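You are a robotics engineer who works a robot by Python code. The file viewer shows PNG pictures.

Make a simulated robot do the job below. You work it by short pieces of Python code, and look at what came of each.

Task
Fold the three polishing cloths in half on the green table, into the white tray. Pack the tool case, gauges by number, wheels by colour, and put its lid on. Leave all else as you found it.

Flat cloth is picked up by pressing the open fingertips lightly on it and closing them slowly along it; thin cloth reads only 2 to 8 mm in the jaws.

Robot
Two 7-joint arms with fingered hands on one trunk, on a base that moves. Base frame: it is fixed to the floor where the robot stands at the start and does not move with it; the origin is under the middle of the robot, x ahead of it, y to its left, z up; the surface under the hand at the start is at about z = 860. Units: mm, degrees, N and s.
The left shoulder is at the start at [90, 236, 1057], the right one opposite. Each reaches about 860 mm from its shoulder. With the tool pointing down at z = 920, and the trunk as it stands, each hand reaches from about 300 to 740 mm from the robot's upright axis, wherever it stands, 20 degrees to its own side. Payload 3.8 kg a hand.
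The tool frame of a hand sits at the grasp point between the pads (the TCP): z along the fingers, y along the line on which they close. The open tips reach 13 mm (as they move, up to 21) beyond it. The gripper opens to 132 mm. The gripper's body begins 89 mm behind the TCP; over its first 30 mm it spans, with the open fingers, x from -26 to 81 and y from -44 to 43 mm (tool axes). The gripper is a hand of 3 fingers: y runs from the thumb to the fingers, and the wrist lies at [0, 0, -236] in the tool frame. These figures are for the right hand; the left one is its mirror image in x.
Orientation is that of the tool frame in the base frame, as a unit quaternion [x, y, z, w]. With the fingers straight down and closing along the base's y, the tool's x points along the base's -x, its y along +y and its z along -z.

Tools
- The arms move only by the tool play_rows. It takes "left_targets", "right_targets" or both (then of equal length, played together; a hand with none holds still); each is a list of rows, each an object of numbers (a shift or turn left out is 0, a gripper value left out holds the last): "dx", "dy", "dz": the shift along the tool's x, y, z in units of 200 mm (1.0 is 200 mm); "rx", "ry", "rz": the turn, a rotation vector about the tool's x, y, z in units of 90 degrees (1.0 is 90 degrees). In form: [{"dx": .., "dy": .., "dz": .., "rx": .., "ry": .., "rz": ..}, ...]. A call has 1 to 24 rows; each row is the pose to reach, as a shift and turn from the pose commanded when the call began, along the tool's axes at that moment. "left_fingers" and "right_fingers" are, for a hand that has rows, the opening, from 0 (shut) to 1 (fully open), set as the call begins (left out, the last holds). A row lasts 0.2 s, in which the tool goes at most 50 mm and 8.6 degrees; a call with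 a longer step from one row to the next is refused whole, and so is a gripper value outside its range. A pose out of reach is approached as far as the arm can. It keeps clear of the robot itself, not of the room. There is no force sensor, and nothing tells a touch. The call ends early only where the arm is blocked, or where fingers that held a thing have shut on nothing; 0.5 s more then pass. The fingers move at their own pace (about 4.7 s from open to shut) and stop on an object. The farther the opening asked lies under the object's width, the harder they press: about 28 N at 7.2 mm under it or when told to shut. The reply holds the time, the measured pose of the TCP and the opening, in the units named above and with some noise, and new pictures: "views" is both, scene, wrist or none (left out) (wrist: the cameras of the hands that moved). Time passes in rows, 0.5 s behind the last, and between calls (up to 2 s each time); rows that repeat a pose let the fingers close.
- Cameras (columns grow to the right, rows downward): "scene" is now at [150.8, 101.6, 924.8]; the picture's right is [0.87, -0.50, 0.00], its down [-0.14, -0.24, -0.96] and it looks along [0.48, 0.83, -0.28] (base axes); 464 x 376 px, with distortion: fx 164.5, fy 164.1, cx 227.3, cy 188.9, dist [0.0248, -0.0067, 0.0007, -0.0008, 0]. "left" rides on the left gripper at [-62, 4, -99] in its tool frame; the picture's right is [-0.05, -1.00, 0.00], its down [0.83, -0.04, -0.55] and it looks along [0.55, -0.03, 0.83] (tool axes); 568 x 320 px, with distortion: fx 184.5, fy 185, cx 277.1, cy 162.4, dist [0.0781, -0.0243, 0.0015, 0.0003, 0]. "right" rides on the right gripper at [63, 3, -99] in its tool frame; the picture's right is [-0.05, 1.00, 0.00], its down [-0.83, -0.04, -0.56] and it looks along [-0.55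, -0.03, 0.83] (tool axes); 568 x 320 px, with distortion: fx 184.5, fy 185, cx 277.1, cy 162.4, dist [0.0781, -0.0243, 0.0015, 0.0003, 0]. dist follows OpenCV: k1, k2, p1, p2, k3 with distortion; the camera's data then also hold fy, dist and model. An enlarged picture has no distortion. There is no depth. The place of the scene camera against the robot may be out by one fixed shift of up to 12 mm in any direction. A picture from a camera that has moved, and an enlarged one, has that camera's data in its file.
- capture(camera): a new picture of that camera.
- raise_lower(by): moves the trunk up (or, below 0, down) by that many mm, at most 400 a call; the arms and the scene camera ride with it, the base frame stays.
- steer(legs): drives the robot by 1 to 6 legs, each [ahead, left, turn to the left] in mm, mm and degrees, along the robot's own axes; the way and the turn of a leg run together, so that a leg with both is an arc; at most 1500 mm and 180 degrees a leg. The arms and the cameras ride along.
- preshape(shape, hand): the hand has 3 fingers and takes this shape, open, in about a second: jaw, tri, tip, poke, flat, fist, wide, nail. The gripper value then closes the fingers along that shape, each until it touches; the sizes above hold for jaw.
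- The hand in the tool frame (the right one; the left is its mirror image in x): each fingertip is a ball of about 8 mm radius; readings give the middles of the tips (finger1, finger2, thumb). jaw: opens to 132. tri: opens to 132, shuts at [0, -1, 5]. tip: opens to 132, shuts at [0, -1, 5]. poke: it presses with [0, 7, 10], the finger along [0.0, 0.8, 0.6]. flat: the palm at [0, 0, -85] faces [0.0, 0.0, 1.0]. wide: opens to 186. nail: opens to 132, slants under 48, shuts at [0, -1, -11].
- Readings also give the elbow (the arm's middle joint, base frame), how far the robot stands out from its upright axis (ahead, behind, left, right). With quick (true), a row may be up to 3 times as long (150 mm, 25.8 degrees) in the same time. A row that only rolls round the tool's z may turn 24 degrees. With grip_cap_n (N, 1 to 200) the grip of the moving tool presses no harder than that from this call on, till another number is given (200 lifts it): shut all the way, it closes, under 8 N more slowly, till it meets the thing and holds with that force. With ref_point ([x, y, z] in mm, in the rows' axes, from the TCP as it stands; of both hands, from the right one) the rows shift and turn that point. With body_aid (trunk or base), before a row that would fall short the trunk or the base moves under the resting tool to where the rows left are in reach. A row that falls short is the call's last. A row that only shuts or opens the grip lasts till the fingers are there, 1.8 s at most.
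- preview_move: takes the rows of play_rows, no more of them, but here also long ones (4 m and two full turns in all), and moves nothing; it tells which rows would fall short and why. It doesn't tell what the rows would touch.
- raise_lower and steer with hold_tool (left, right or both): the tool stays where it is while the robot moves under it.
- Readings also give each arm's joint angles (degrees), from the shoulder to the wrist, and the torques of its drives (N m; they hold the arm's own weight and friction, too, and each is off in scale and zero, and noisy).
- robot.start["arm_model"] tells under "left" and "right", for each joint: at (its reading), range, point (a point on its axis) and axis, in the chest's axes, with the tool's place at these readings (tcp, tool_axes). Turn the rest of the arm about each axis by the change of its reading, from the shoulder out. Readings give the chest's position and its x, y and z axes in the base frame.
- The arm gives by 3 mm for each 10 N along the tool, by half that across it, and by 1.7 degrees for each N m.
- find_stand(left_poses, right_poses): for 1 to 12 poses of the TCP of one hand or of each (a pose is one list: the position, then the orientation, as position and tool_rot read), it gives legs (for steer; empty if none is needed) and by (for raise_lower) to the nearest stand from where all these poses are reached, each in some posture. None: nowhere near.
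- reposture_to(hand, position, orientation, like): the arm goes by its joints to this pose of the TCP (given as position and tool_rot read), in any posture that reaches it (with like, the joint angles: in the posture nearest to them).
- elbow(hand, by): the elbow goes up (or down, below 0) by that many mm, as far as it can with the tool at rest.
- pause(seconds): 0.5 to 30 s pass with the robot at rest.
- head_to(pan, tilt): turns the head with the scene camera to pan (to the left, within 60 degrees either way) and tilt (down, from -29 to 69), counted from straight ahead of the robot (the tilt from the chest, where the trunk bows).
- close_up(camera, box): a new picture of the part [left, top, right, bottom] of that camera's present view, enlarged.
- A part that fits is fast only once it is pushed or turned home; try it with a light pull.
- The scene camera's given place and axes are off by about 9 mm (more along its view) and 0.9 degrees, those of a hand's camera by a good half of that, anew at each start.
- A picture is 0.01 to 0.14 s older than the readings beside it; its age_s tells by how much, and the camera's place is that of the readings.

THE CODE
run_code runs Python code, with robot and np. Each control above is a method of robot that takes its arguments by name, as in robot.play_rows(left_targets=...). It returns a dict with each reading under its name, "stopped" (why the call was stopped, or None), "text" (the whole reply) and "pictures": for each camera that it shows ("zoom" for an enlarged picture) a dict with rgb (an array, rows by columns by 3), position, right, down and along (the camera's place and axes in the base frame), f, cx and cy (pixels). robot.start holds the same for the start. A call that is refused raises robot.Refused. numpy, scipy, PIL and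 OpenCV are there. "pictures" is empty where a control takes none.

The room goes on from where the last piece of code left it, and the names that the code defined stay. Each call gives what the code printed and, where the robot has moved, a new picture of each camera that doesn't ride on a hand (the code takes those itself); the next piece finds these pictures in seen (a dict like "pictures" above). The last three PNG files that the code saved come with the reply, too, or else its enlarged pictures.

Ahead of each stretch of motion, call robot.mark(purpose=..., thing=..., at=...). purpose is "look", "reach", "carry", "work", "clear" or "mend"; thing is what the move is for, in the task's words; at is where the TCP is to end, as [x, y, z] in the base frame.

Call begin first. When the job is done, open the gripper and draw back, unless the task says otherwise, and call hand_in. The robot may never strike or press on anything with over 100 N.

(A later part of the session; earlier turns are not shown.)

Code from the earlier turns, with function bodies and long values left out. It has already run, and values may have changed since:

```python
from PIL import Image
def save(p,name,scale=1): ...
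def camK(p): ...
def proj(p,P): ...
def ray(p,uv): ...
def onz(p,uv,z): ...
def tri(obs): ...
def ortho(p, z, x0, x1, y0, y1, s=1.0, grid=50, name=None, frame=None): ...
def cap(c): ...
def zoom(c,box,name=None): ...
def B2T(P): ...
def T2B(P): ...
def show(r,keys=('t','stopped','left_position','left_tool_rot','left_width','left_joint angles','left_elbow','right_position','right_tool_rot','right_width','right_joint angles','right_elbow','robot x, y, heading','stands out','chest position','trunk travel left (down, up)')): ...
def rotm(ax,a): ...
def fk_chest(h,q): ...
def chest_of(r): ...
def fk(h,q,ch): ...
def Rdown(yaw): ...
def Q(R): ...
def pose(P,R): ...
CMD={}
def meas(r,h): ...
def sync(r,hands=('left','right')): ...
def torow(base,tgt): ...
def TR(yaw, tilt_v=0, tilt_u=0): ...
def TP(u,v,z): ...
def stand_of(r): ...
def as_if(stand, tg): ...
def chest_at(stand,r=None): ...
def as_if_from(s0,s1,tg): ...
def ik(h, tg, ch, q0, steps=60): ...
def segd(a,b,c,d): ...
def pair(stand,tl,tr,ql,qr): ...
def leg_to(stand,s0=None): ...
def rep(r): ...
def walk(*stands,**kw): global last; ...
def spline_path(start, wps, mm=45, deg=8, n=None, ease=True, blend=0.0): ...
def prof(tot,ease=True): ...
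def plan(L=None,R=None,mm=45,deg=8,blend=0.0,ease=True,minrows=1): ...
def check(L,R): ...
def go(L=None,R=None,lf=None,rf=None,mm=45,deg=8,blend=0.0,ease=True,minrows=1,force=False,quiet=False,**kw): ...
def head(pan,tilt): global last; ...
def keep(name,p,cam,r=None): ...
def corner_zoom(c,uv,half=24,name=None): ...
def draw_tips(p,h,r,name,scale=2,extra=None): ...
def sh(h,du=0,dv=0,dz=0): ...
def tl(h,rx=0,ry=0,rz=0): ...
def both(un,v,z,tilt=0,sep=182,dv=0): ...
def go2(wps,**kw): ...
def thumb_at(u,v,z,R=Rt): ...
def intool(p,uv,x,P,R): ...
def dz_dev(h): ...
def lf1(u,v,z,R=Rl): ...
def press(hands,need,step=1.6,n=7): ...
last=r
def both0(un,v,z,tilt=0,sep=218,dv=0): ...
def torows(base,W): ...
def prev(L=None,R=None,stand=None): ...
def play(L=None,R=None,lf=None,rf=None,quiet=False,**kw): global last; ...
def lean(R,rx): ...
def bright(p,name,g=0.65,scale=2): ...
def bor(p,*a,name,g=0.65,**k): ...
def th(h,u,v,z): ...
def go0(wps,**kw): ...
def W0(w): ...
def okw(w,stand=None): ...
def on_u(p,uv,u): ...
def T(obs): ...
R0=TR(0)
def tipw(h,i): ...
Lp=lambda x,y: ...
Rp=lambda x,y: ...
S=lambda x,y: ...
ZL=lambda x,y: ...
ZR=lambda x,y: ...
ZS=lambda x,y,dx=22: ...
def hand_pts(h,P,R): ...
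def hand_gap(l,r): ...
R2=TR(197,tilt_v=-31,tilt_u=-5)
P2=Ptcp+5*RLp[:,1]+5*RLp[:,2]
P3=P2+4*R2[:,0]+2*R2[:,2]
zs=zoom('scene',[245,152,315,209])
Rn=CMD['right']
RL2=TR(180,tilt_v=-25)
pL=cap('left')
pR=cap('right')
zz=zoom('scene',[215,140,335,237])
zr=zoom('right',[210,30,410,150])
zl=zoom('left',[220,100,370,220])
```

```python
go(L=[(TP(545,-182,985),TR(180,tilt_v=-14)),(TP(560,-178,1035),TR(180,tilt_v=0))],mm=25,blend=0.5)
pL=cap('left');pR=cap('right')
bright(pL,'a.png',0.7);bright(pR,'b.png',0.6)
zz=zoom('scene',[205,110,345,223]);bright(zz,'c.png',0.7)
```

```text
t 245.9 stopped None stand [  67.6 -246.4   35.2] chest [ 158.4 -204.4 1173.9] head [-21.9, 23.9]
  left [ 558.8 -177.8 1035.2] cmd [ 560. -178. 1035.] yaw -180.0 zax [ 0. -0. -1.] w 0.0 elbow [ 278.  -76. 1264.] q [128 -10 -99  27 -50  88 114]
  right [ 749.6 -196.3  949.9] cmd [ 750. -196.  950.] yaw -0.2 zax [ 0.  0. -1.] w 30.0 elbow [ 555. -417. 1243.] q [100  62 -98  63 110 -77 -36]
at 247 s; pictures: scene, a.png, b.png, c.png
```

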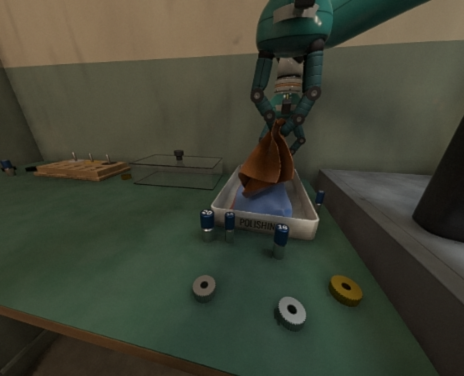

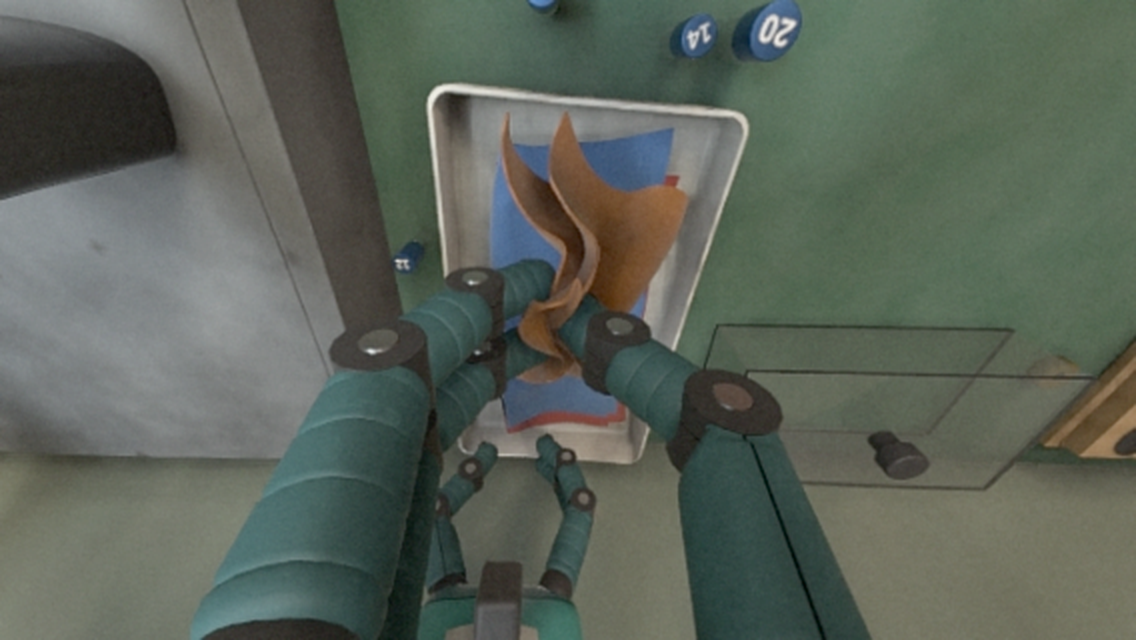

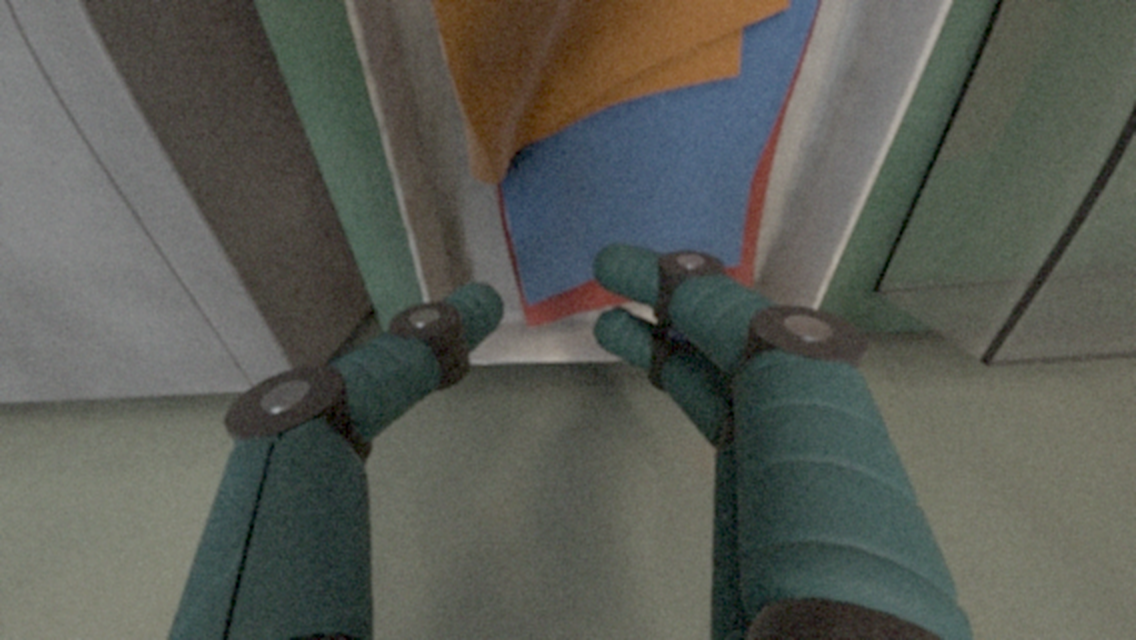

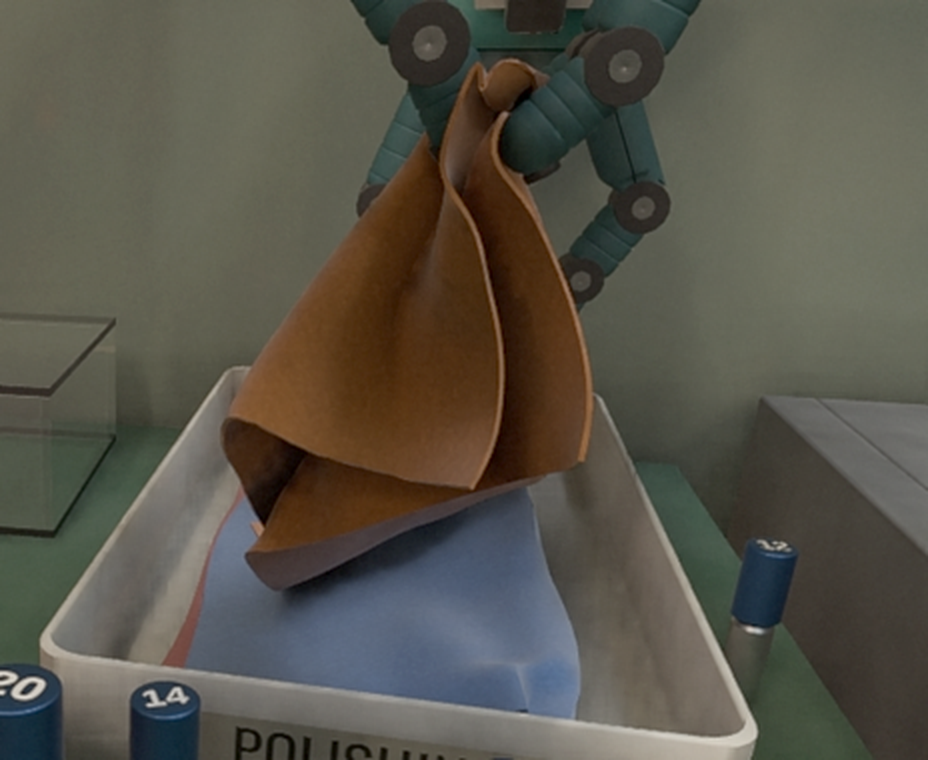

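```python
zr=zoom('right',[195,0,355,100]);bright(zr,'a.png',0.6)
zl=zoom('left',[235,165,315,225]);bright(zl,'b.png',0.7)
for zz_ in (885,895,905,915):
    P=onz(pR,[(490/2,182/2),(470/2,178/2),(500/2,100/2),(520/2,20/2)],zz_);print(zz_,B2T(P).round(0).tolist(),((proj(zl,P))*2).round(0).tolist())
```

```text
885 [[724.0, -222.0, 885.0], [722.0, -230.0, 885.0], [695.0, -214.0, 885.0], [674.0, -204.0, 885.0]] [[275.0, 250.0], [226.0, 240.0], [322.0, 119.0], [384.0, 10.0]]
895 [[721.0, -220.0, 895.0], [720.0, -228.0, 895.0], [695.0, -212.0, 895.0], [674.0, -203.0, 895.0]] [[277.0, 282.0], [230.0, 272.0], [322.0, 157.0], [382.0, 53.0]]
905 [[719.0, -218.0, 905.0], [717.0, -226.0, 905.0], [694.0, -211.0, 905.0], [675.0, -202.0, 905.0]] [[280.0, 316.0], [234.0, 306.0], [323.0, 197.0], [381.0, 99.0]]
915 [[717.0, -217.0, 915.0], [715.0, -223.0, 915.0], [694.0, -210.0, 915.0], [676.0, -202.0, 915.0]] [[282.0, 351.0], [238.0, 342.0], [324.0, 239.0], [379.0, 147.0]]
at 247 s; pictures: a.png, b.png
```

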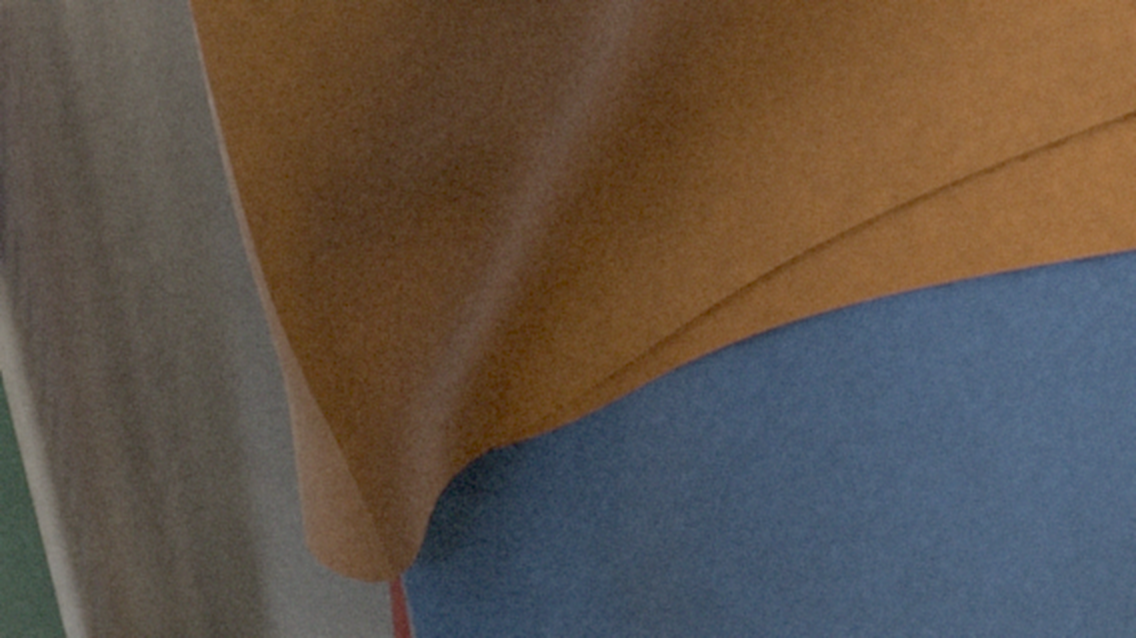

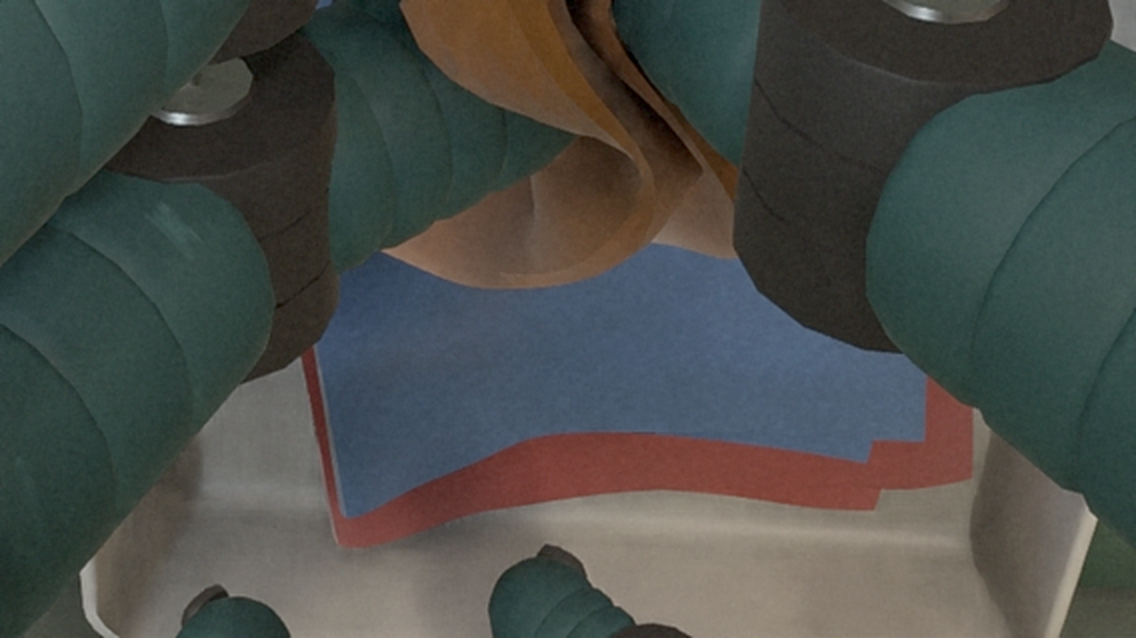

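```python
pR1=pR;zr1=zr
RRp=TR(10,tilt_v=14)
go(R=[(TP(728,-213,935),RRp)],mm=15,rf=0.24)
pR=cap('right');bright(pR,'a.png',0.6)
zr=zoom('right',[200,60,360,170]);bright(zr,'b.png',0.6)
zz=zoom('scene',[255,140,335,205]);bright(zz,'c.png',0.6)
```

```text
t 247.8 stopped None stand [  67.6 -246.4   35.2] chest [ 158.7 -204.3 1173.8] head [-21.9, 23.9]
  left [ 559.1 -177.9 1034.9] cmd [ 560. -178. 1035.] yaw -180.0 zax [ 0. -0. -1.] w 0.0 elbow [ 277.  -76. 1265.] q [128 -10 -99  27 -50  87 114]
  right [ 727.7 -212.6  935.3] cmd [ 728. -213.  935.] yaw 9.6 zax [-0.2  0.  -1. ] w 33.3 elbow [ 558. -404. 1215.] q [ 95  58 -94  51 118 -88 -56]
at 248 s; pictures: scene, a.png, b.png, c.png
```

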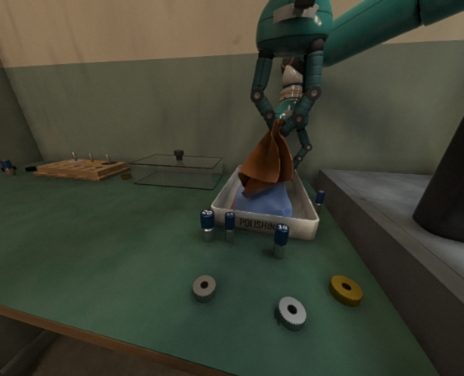

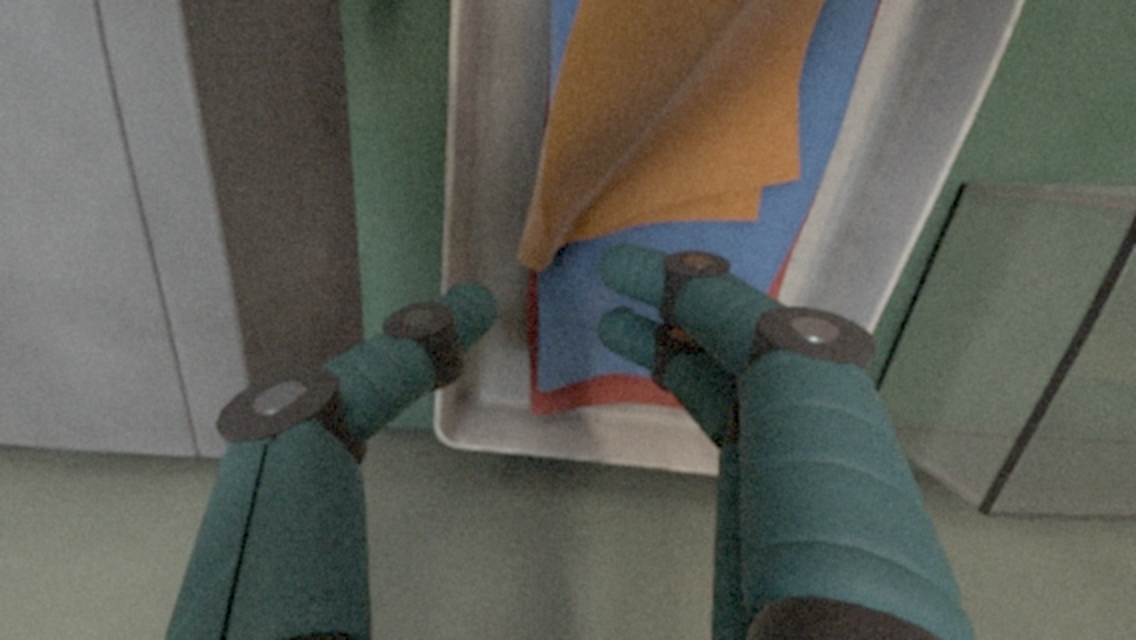

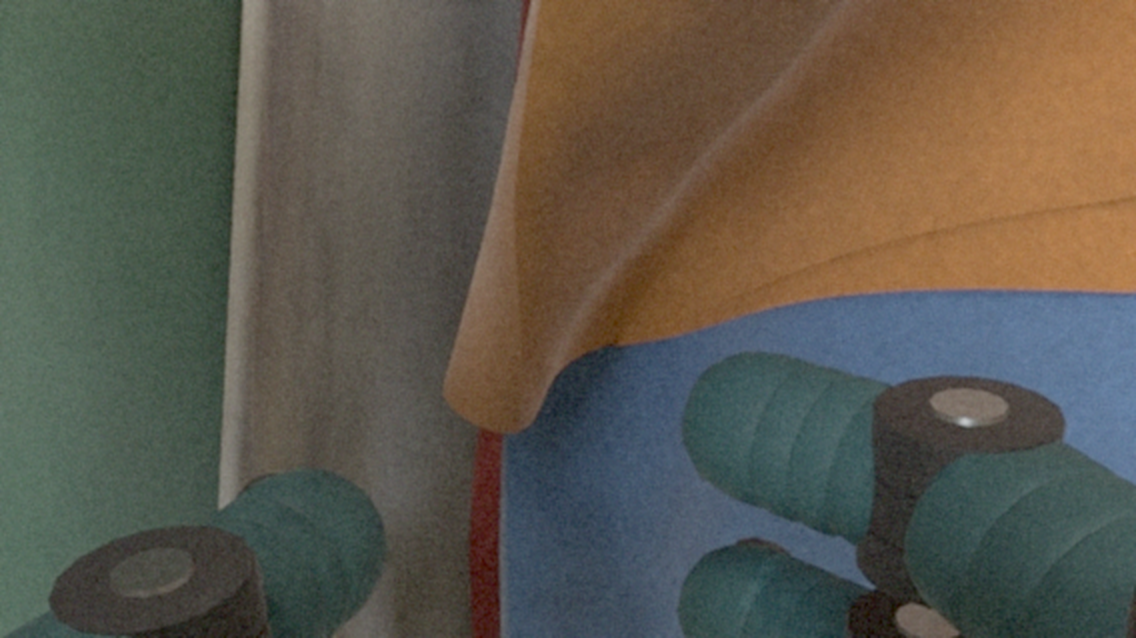

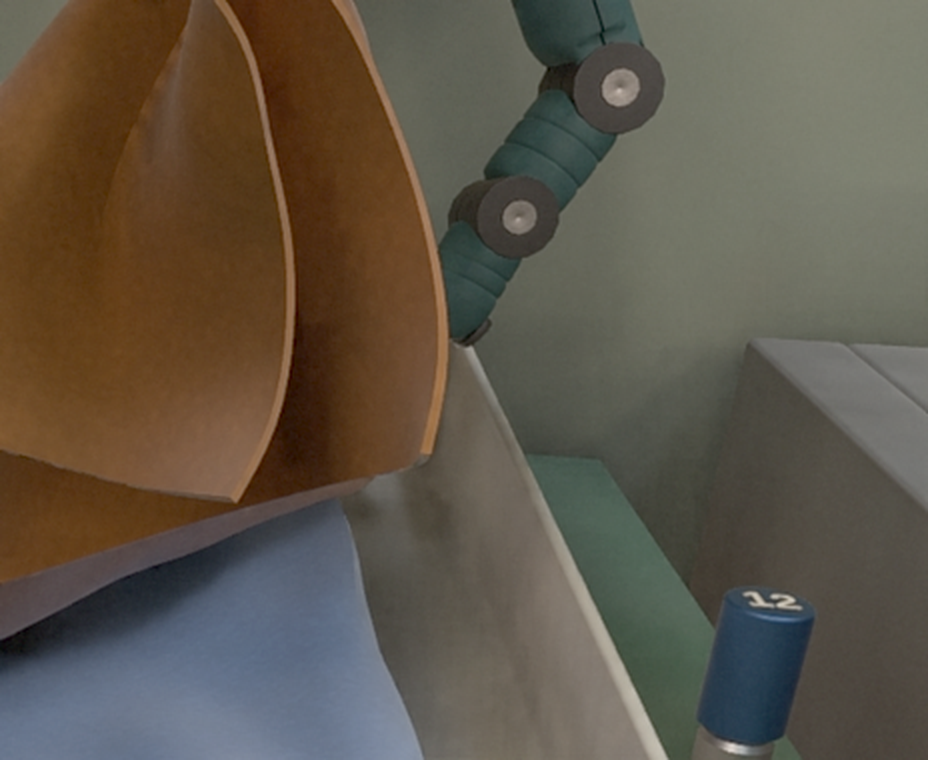

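```python
Z=lambda p,x,y:(p,(x/2-.25,y/2-.25))
print('crease end',T([Z(zr1,395,579),Z(zr,520,430)]),'left corner',T([Z(zr1,306,545),Z(zr,443,392)]),'notch',T([Z(zr1,490,450),Z(zr,615,346)]),'cross',T([Z(zr1,275,335),Z(zr,515,130)]))
print('bottom corner',T([Z(pR1,739,76),Z(pR,757,219)]),'top corner',T([Z(pR1,789,8),Z(pR,800,179)]),'blue',T([Z(pR1,528,303),Z(pR,540,391)]))
for zz_ in (895,905,915,925): print(zz_,B2T(onz(zr,[(x/2,y/2) for x,y in [(520,430),(560,350),(620,265),(700,170),(850,0),(443,392),(480,240),(515,100)]],zz_))[:,:2].round(0).tolist())
for zz_ in (895,905,915,925): print(zz_,B2T(onz(zr1,[(x/2,y/2) for x,y in [(395,579),(440,420),(520,220),(630,0),(306,545),(275,335),(190,0)]],zz_))[:,:2].round(0).tolist())
```

```text
crease end (array([ 720.6, -216.3,  900.5]), [0.1, 0.1]) left corner (array([ 717.8, -227.3,  893.9]), [0.0, 0.0]) notch (array([ 708.7, -204.5,  894.9]), [0.0, 0.0]) cross (array([ 689.4, -218.9,  939.5]), [4.5, 4.5])
bottom corner (array([ 693.5, -122.9,  874.6]), [0.4, 0.4]) top corner (array([ 675.6, -110.9,  875.8]), [0.1, 0.1]) blue (array([ 781.1, -211.5,  889.4]), [0.6, 0.6])
895 [[722.0, -216.0], [710.0, -212.0], [698.0, -205.0], [685.0, -196.0], [664.0, -181.0], [718.0, -227.0], [697.0, -224.0], [680.0, -221.0]]
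905 [[720.0, -216.0], [709.0, -212.0], [698.0, -206.0], [686.0, -198.0], [665.0, -184.0], [716.0, -227.0], [697.0, -224.0], [681.0, -221.0]]
915 [[718.0, -217.0], [708.0, -213.0], [697.0, -207.0], [686.0, -200.0], [667.0, -186.0], [714.0, -226.0], [696.0, -224.0], [681.0, -221.0]]
925 [[716.0, -217.0], [706.0, -214.0], [697.0, -208.0], [686.0, -201.0], [669.0, -189.0], [712.0, -226.0], [696.0, -223.0], [682.0, -221.0]]
895 [[722.0, -217.0], [705.0, -210.0], [687.0, -199.0], [670.0, -187.0], [718.0, -227.0], [696.0, -227.0], [668.0, -229.0]]
905 [[720.0, -216.0], [704.0, -209.0], [687.0, -199.0], [672.0, -188.0], [716.0, -225.0], [696.0, -224.0], [669.0, -227.0]]
915 [[717.0, -214.0], [703.0, -208.0], [687.0, -198.0], [673.0, -188.0], [714.0, -223.0], [695.0, -222.0], [671.0, -225.0]]
925 [[715.0, -212.0], [702.0, -206.0], [687.0, -198.0], [674.0, -188.0], [712.0, -220.0], [694.0, -220.0], [672.0, -222.0]]
at 248 s; pictures: none, as the robot has not moved
```

```python
RRp=TR(-14,tilt_v=14)
go(R=[(TP(711,-213,918),TR(-8,tilt_v=14)),(TP(705,-213,901.5),RRp)],rf=0.22,mm=12,blend=0.3,quiet=True)
zr=zoom('right',[200,80,360,190]);bright(zr,'a.png',0.6)
play(R=[CMD['right']]*2,rf=0.0,grip_cap_n=10)
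print(last['right_fingertips'])
zr=zoom('right',[200,80,360,190]);bright(zr,'b.png',0.6)
```

```text
t 251.2 stopped None stand [  67.5 -246.5   35.2] chest [ 158.6 -204.5 1173.8] head [-21.9, 23.9]
  left [ 559.  -178.1 1034.8] cmd [ 560. -178. 1035.] yaw -180.0 zax [ 0. -0. -1.] w 0.0 elbow [ 277.  -76. 1265.] q [128 -10 -99  27 -50  87 114]
  right [ 705.  -213.4  901.5] cmd [ 705.  -213.   901.5] yaw -13.9 zax [-0.2  0.  -1. ] w 0.0 elbow [ 559. -418. 1212.] q [ 94  60 -98  60 120 -81 -28]
[[11.7, 5.0, 6.8], [-11.6, 6.5, 7.1], [0.1, -8.7, 4.9]]
at 251 s; pictures: scene, a.png, b.png
```

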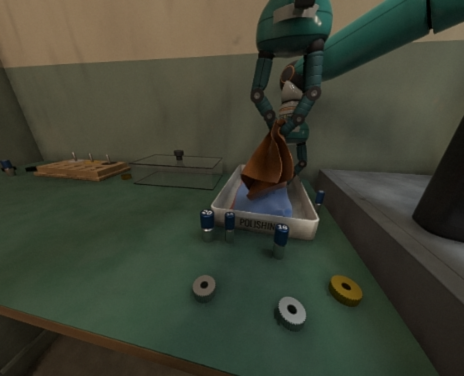

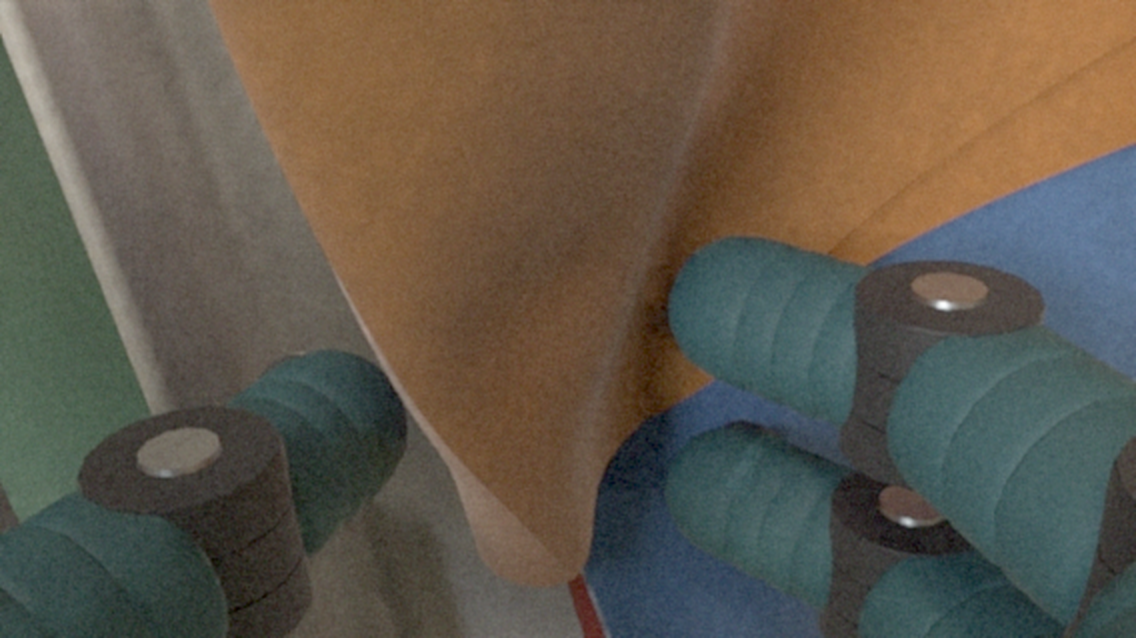

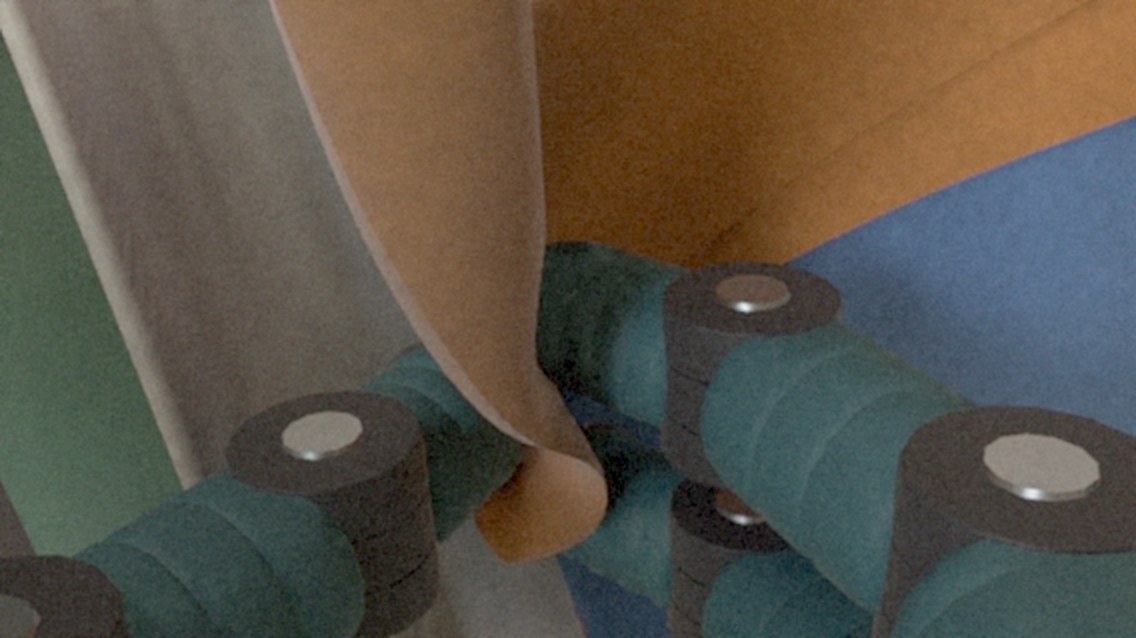

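```python
robot.mark(purpose='mend',thing='orange polishing cloth (lay it anew)',at=[float(x) for x in TP(545,-182,903)])
go(L=[(TP(548,-165,1036),TR(180,tilt_v=-10)),(TP(543,-110,1035),TR(180,tilt_v=-20,tilt_u=8))],R=[(TP(738,-188,970),TR(-6,tilt_v=8)),(TP(753,-116,1035),TR(0,tilt_u=8))],mm=25,blend=0.8)
pL=cap('left');pR=cap('right')
bright(pL,'a.png',0.7);bright(pR,'b.png',0.6)
zz=zoom('scene',[185,100,325,213]);bright(zz,'c.png',0.7)
```

```text
t 253.5 stopped None stand [  67.5 -246.5   35.2] chest [ 158.2 -205.2 1174.7] head [-21.9, 23.9]
  left [ 542.4 -110.5 1035.3] cmd [ 543. -110. 1035.] yaw -179.9 zax [ 0.3  0.1 -0.9] w 0.0 elbow [ 233.   15. 1368.] q [ 138   14 -109   80  -66   55  140]
  right [ 752.8 -116.2 1035. ] cmd [ 753. -116. 1035.] yaw -0.2 zax [ 0.   0.1 -1. ] w 0.0 elbow [ 546. -366. 1263.] q [106  53 -92  49 114 -83 -38]
at 254 s; pictures: scene, a.png, b.png, c.png
```

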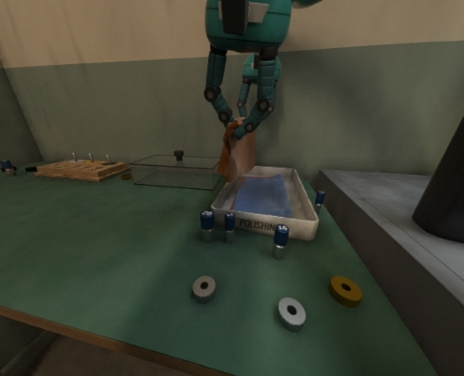

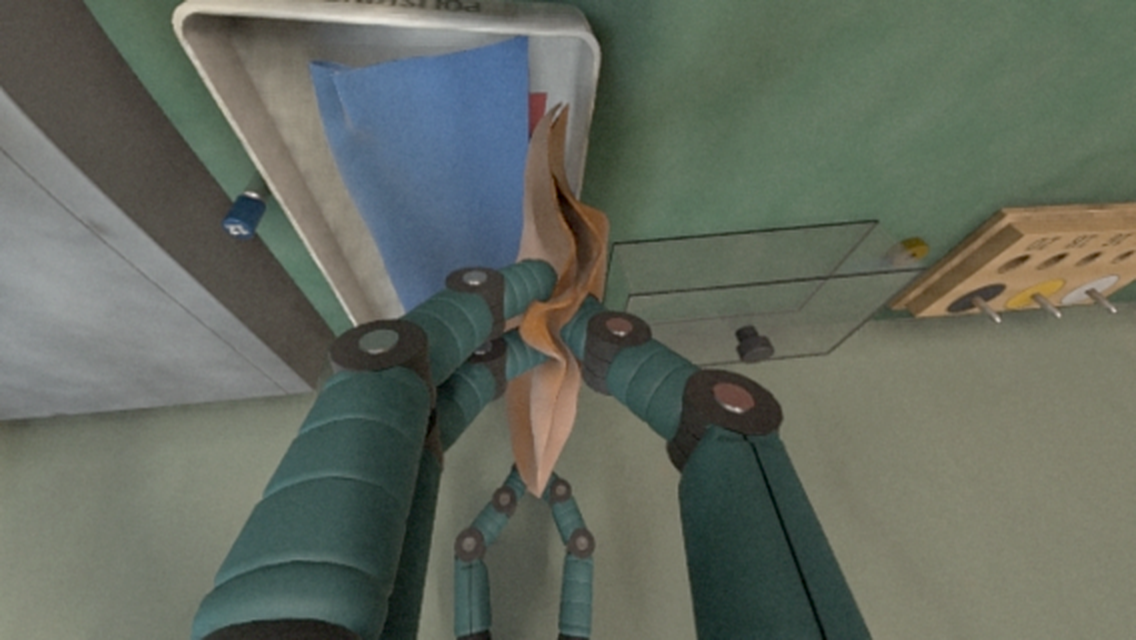

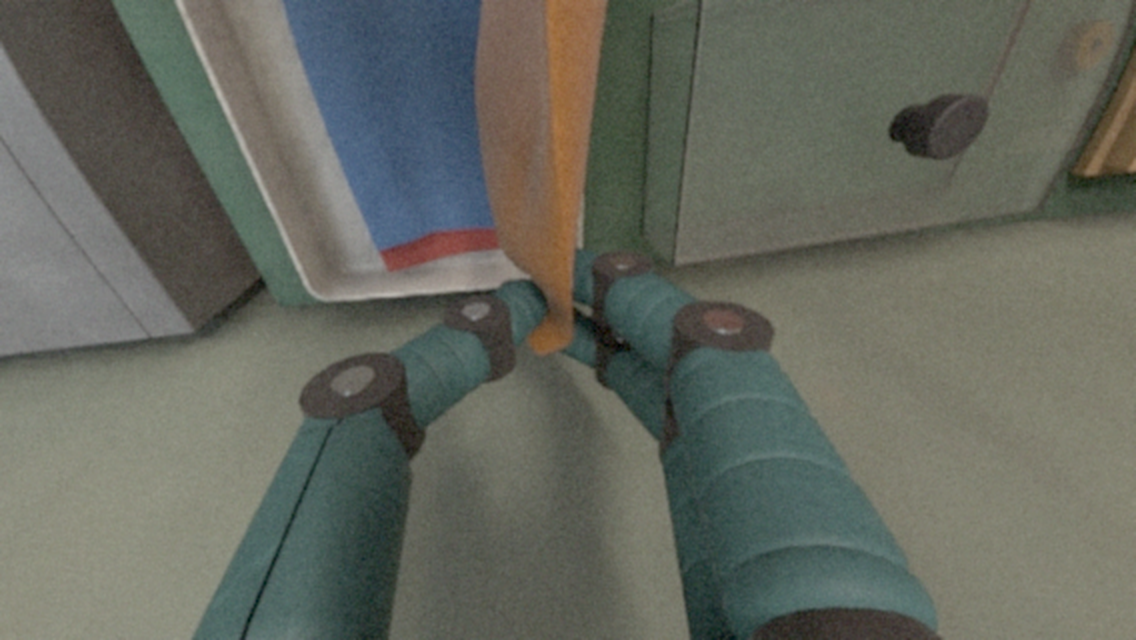

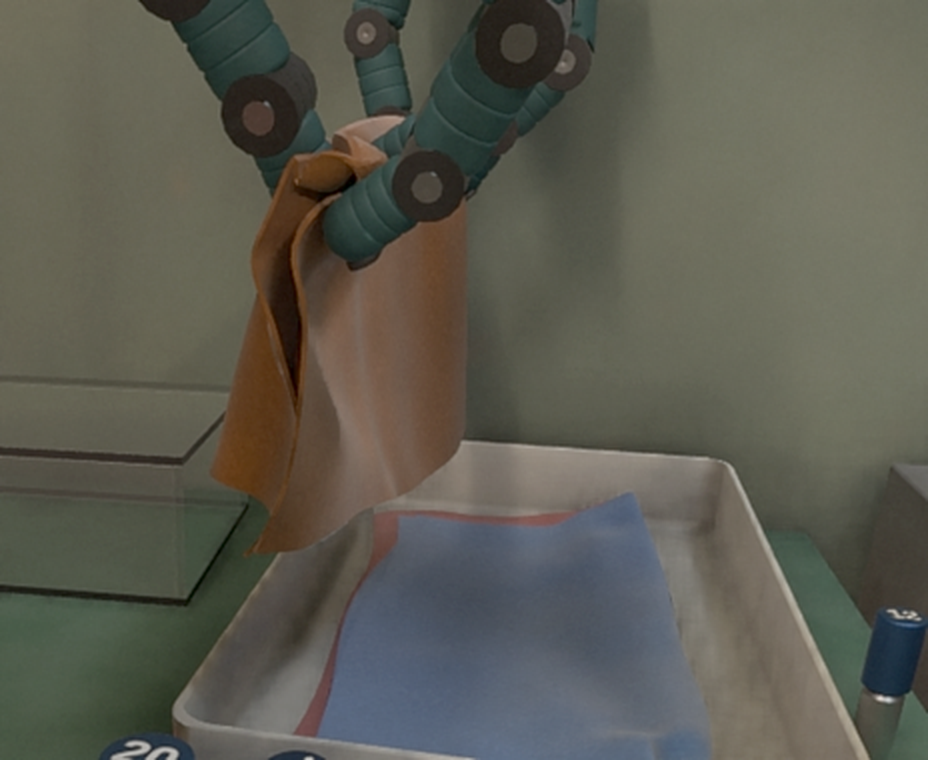

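```python
z=zz;sc=z['rgb'].shape[1]/928
S=lambda x,y:(z,((x+10)*sc,y*sc))
print('near corner',T([S(250,553),Lp(564,104)]),'wave',T([S(213,474),Lp(607,215)]))
zl=zoom('left',[230,40,340,260]);bright(zl,'a.png',0.7)
def W2(w,tv=-8): return ((TP(w[0],w[1],w[2]),TR(180,tilt_v=tv,tilt_u=w[3])),(TP(w[0]+SEP2,w[1]+w[4],w[2]),TR(0,tilt_u=w[3])))
SEP2=213
for w in [(543,-62,1020,12,-5),(543,-68,992,14,-7),(543,-112,972,16,-7),(543,-158,940,18,-7),(543,-182,912,18,-7),(543,-188,903,18,-7),(543,-195,930,15,-7)]:
    a,b=W2(w);r=prev([a],[b]);print(w,[x[:130] for x in r['text'].split('\n') if 'fingertips' not in x])
```

```text
near corner (array([519. , -94.9, 949.8]), [1.5, 1.5]) wave (array([570.1, -69.8, 953. ]), [0.8, 0.8])
(543, -62, 1020, 12, -5) ['every row is in reach']
(543, -68, 992, 14, -7) ['every row is in reach']
(543, -112, 972, 16, -7) ['every row is in reach']
(543, -158, 940, 18, -7) ['every row is in reach']
(543, -182, 912, 18, -7) ['every row is in reach']
(543, -188, 903, 18, -7) ['every row is in reach']
(543, -195, 930, 15, -7) ['every row is in reach']
at 254 s; pictures: scene, a.png
```

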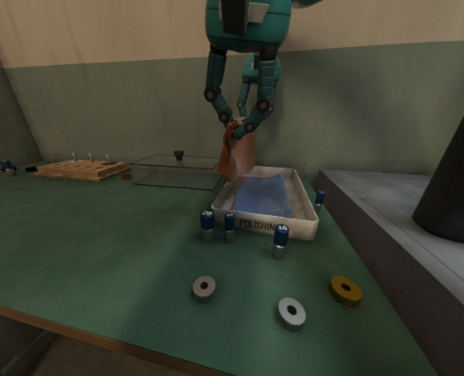

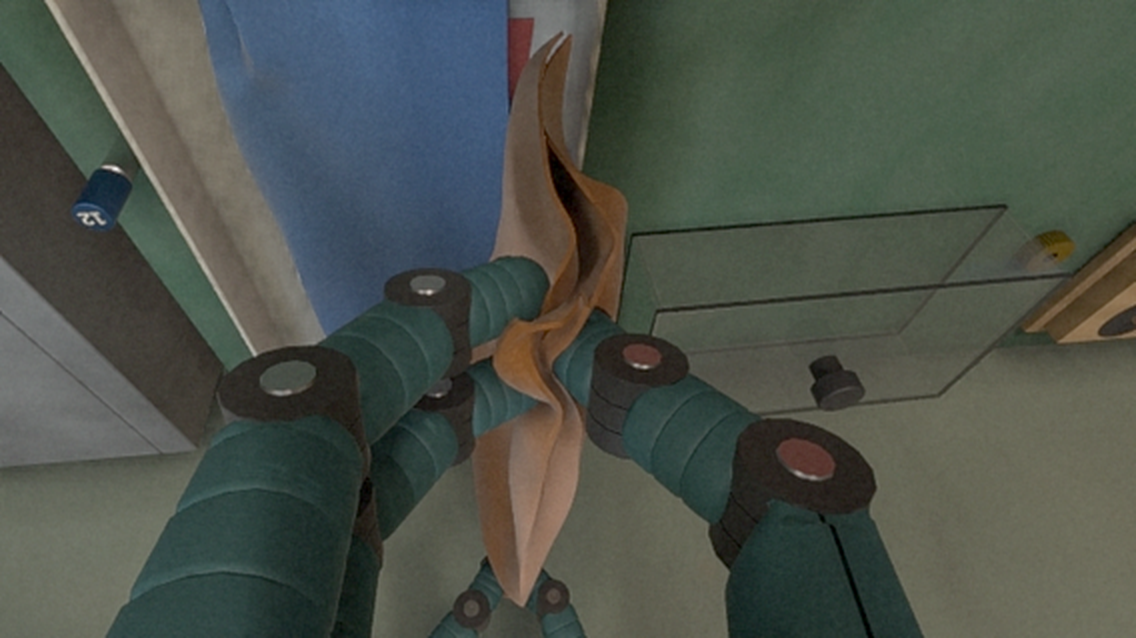

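```python
def W3(v,zl,zr,t,dv=-7,u=547): return ((TP(u,v,zl),TR(180,tilt_v=-16,tilt_u=t)),(TP(u+212,v+dv,zr),TR(0,tilt_u=t)))
Ws=[W3(-68,1015,1025,10,-4),W3(-68,974,992,12,-6),W3(-104,958,975,15),W3(-148,930,941,18),W3(-176,909,912,18),W3(-184,903,904,18)]
go(L=[w[0] for w in Ws],R=[w[1] for w in Ws],mm=18,blend=0.6)
pL=cap('left');pR=cap('right')
bright(pL,'a.png',0.7);bright(pR,'b.png',0.6)
zz=zoom('scene',[215,145,335,242]);bright(zz,'c.png',0.7)
```

```text
t 257.3 stopped None stand [  67.6 -246.4   35.2] chest [ 157.9 -205.1 1174.8] head [-21.9, 23.9]
  left [ 546.7 -184.5  903. ] cmd [ 547. -184.  903.] yaw -179.9 zax [ 0.3  0.3 -0.9] w 0.0 elbow [ 274.  -94. 1264.] q [ 131  -13 -115   59  -68   59  145]
  right [ 759.2 -191.2  904.8] cmd [ 759. -191.  904.] yaw -0.0 zax [ 0.   0.3 -0.9] w 0.0 elbow [ 555. -469. 1205.] q [ 88  68 -89  67 116 -60 -45]
at 257 s; pictures: scene, a.png, b.png, c.png
```

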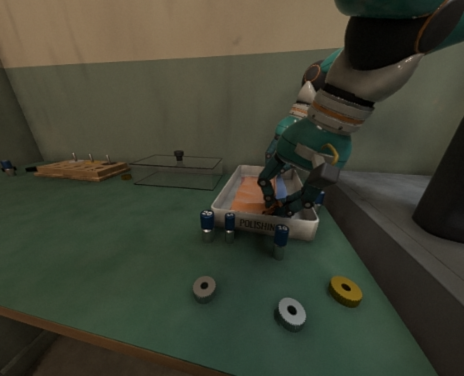

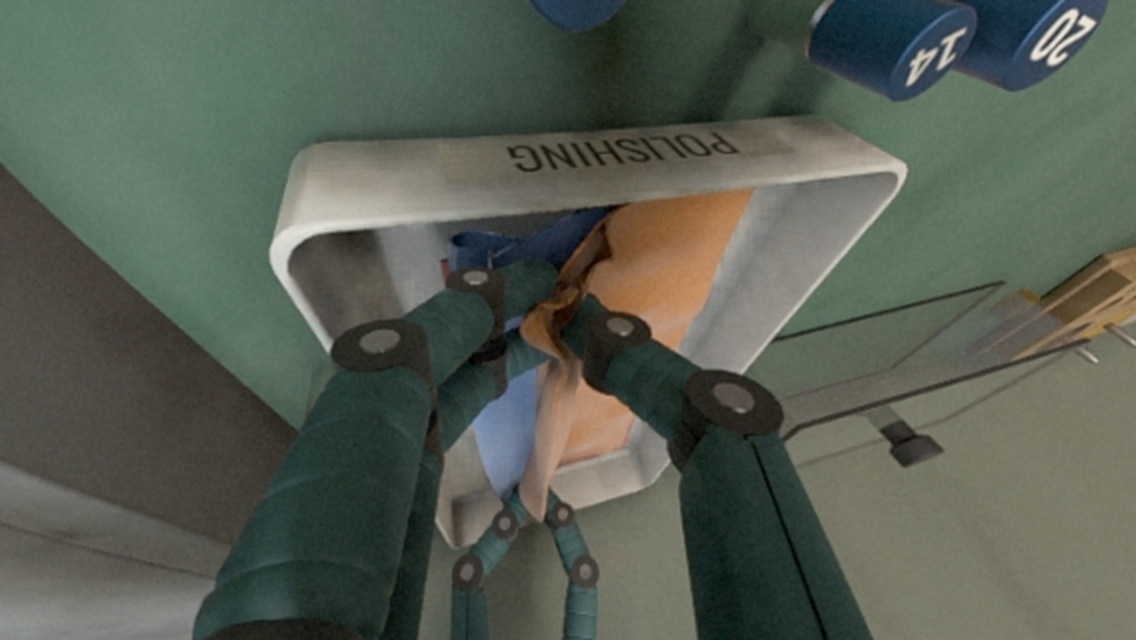

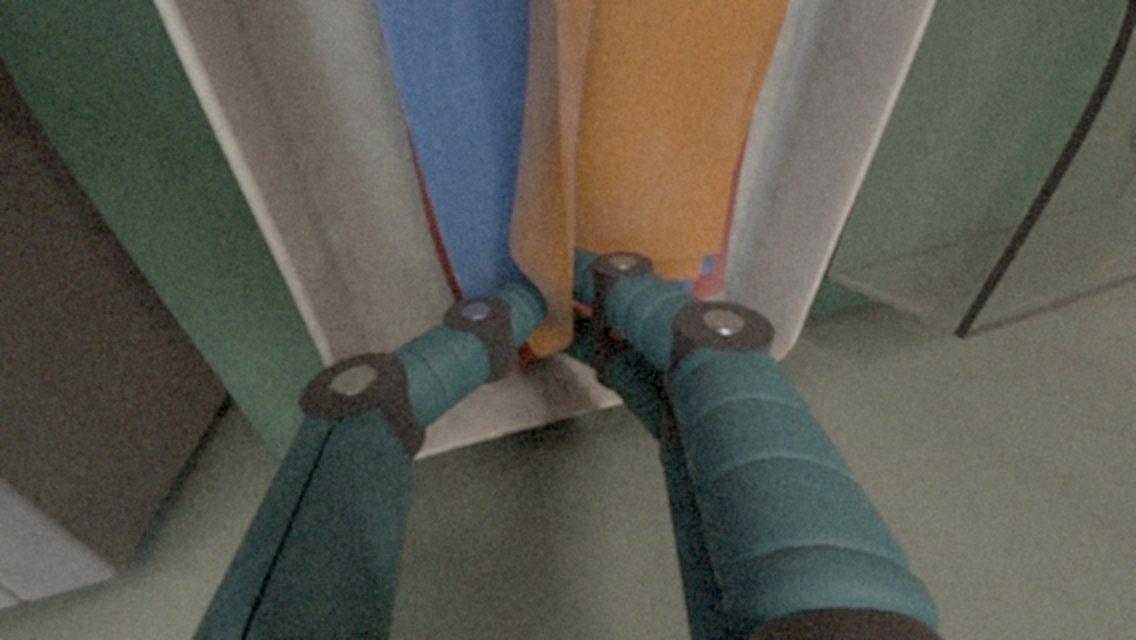

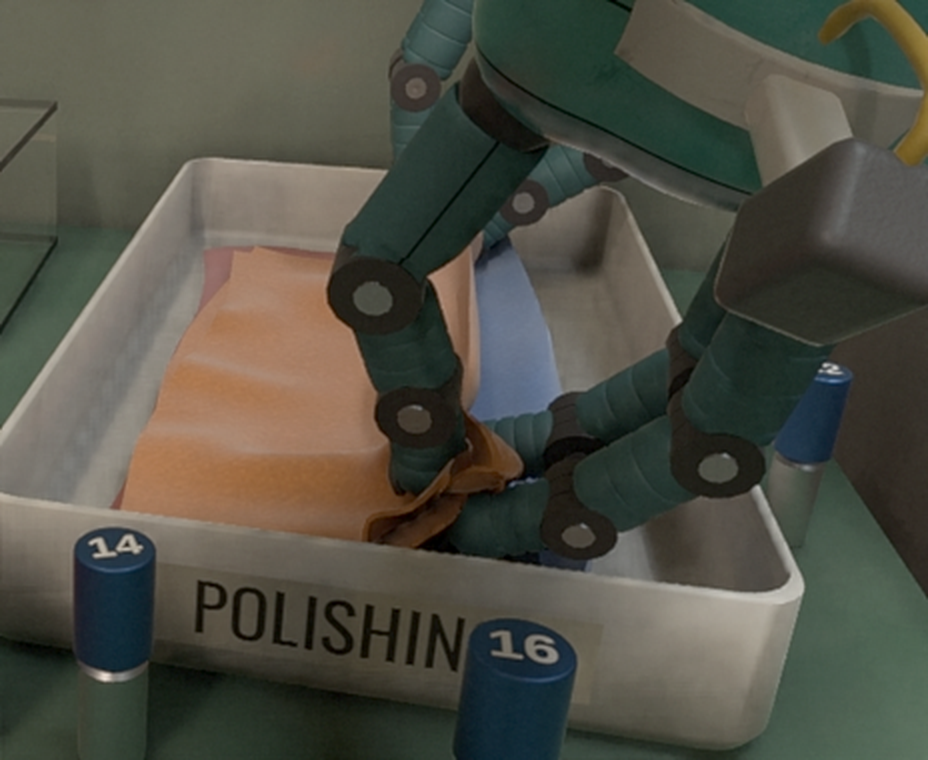

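```python
r=robot.elbow(hand='right',by=30);last=r;rep(r)
Ws=[W3(-200,909,909,16,-5)]
go(L=[w[0] for w in Ws],R=[w[1] for w in Ws],mm=8)
zz=zoom('scene',[215,145,335,242]);bright(zz,'a.png',0.7)
robot.mark(purpose='clear',thing='orange polishing cloth',at=[float(x) for x in TP(520,-170,995)])
Ws=[W3(-200,910,910,16,-5),W3(-202,914,914,15,-5),W3(-205,921,921,13,-6),W3(-208,931,931,11,-6),W3(-207,946,946,8,-6),W3(-200,966,966,5,-6,541),W3(-188,986,986,2,-6,533),W3(-180,995,995,0,-6,528)]
ok,t=check([w[0] for w in Ws],[w[1] for w in Ws]);print(ok,t)
if ok:
    play([w[0] for w in Ws],[w[1] for w in Ws],0.19,0.19)
    pL=cap('left');pR=cap('right')
    I1=bor(pL,876,490,680,-270,-70,3,50,name=None);I2=bor(pR,876,640,830,-270,-70,3,50,name=None)
    I=Image.new('RGB',(1200,570));I.paste(I1,(0,0));I.paste(I2,(600,0));I.save('b.png')
    zz=zoom('scene',[225,158,325,239]);bright(zz,'c.png',0.7)
```

```text
t 258.2 stopped None stand [  67.6 -246.4   35.2] chest [ 158.6 -204.1 1173.5] head [-21.9, 23.9]
  left [ 546.7 -184.3  903.2] cmd [ 547. -184.  903.] yaw -179.9 zax [ 0.3  0.3 -0.9] w 0.0 elbow [ 275.  -92. 1264.] q [ 132  -13 -115   60  -68   59  145]
  right [ 758.5 -191.1  904.3] cmd [ 759. -191.  904.] yaw -0.0 zax [ 0.   0.3 -0.9] w 0.0 elbow [ 555. -455. 1236.] q [  98   68 -108   68  129  -54  -49]
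t 259.5 stopped None stand [  67.5 -246.5   35.2] chest [ 158.1 -205.2 1174.8] head [-21.9, 23.9]
  left [ 546.9 -200.6  908.7] cmd [ 547. -200.  909.] yaw -179.9 zax [ 0.3  0.3 -0.9] w 0.0 elbow [ 273.  -98. 1264.] q [ 131  -14 -114   58  -67   60  144]
  right [ 759.  -205.7  909.5] cmd [ 759. -205.  909.] yaw 0.1 zax [ 0.   0.3 -1. ] w 0.0 elbow [ 551. -459. 1245.] q [ 100   68 -111   68  129  -55  -49]
True ['every row is in reach']
t 261.6 stopped None stand [  67.5 -246.5   35.2] chest [ 158.1 -205.4 1175.1] head [-21.9, 23.9]
  left [ 527.5 -180.9  994.8] cmd [ 528. -180.  995.] yaw 180.0 zax [ 0.3 -0.  -1. ] w 26.6 elbow [ 251.   -0. 1339.] q [ 134    8 -105   78  -63   52  143]
  right [ 739.9 -186.5  995.1] cmd [ 740. -186.  995.] yaw 0.0 zax [ 0.  0. -1.] w 25.2 elbow [ 541. -401. 1295.] q [ 113   60 -116   64  123  -75  -38]
at 262 s; pictures: scene, a.png, b.png, c.png
```

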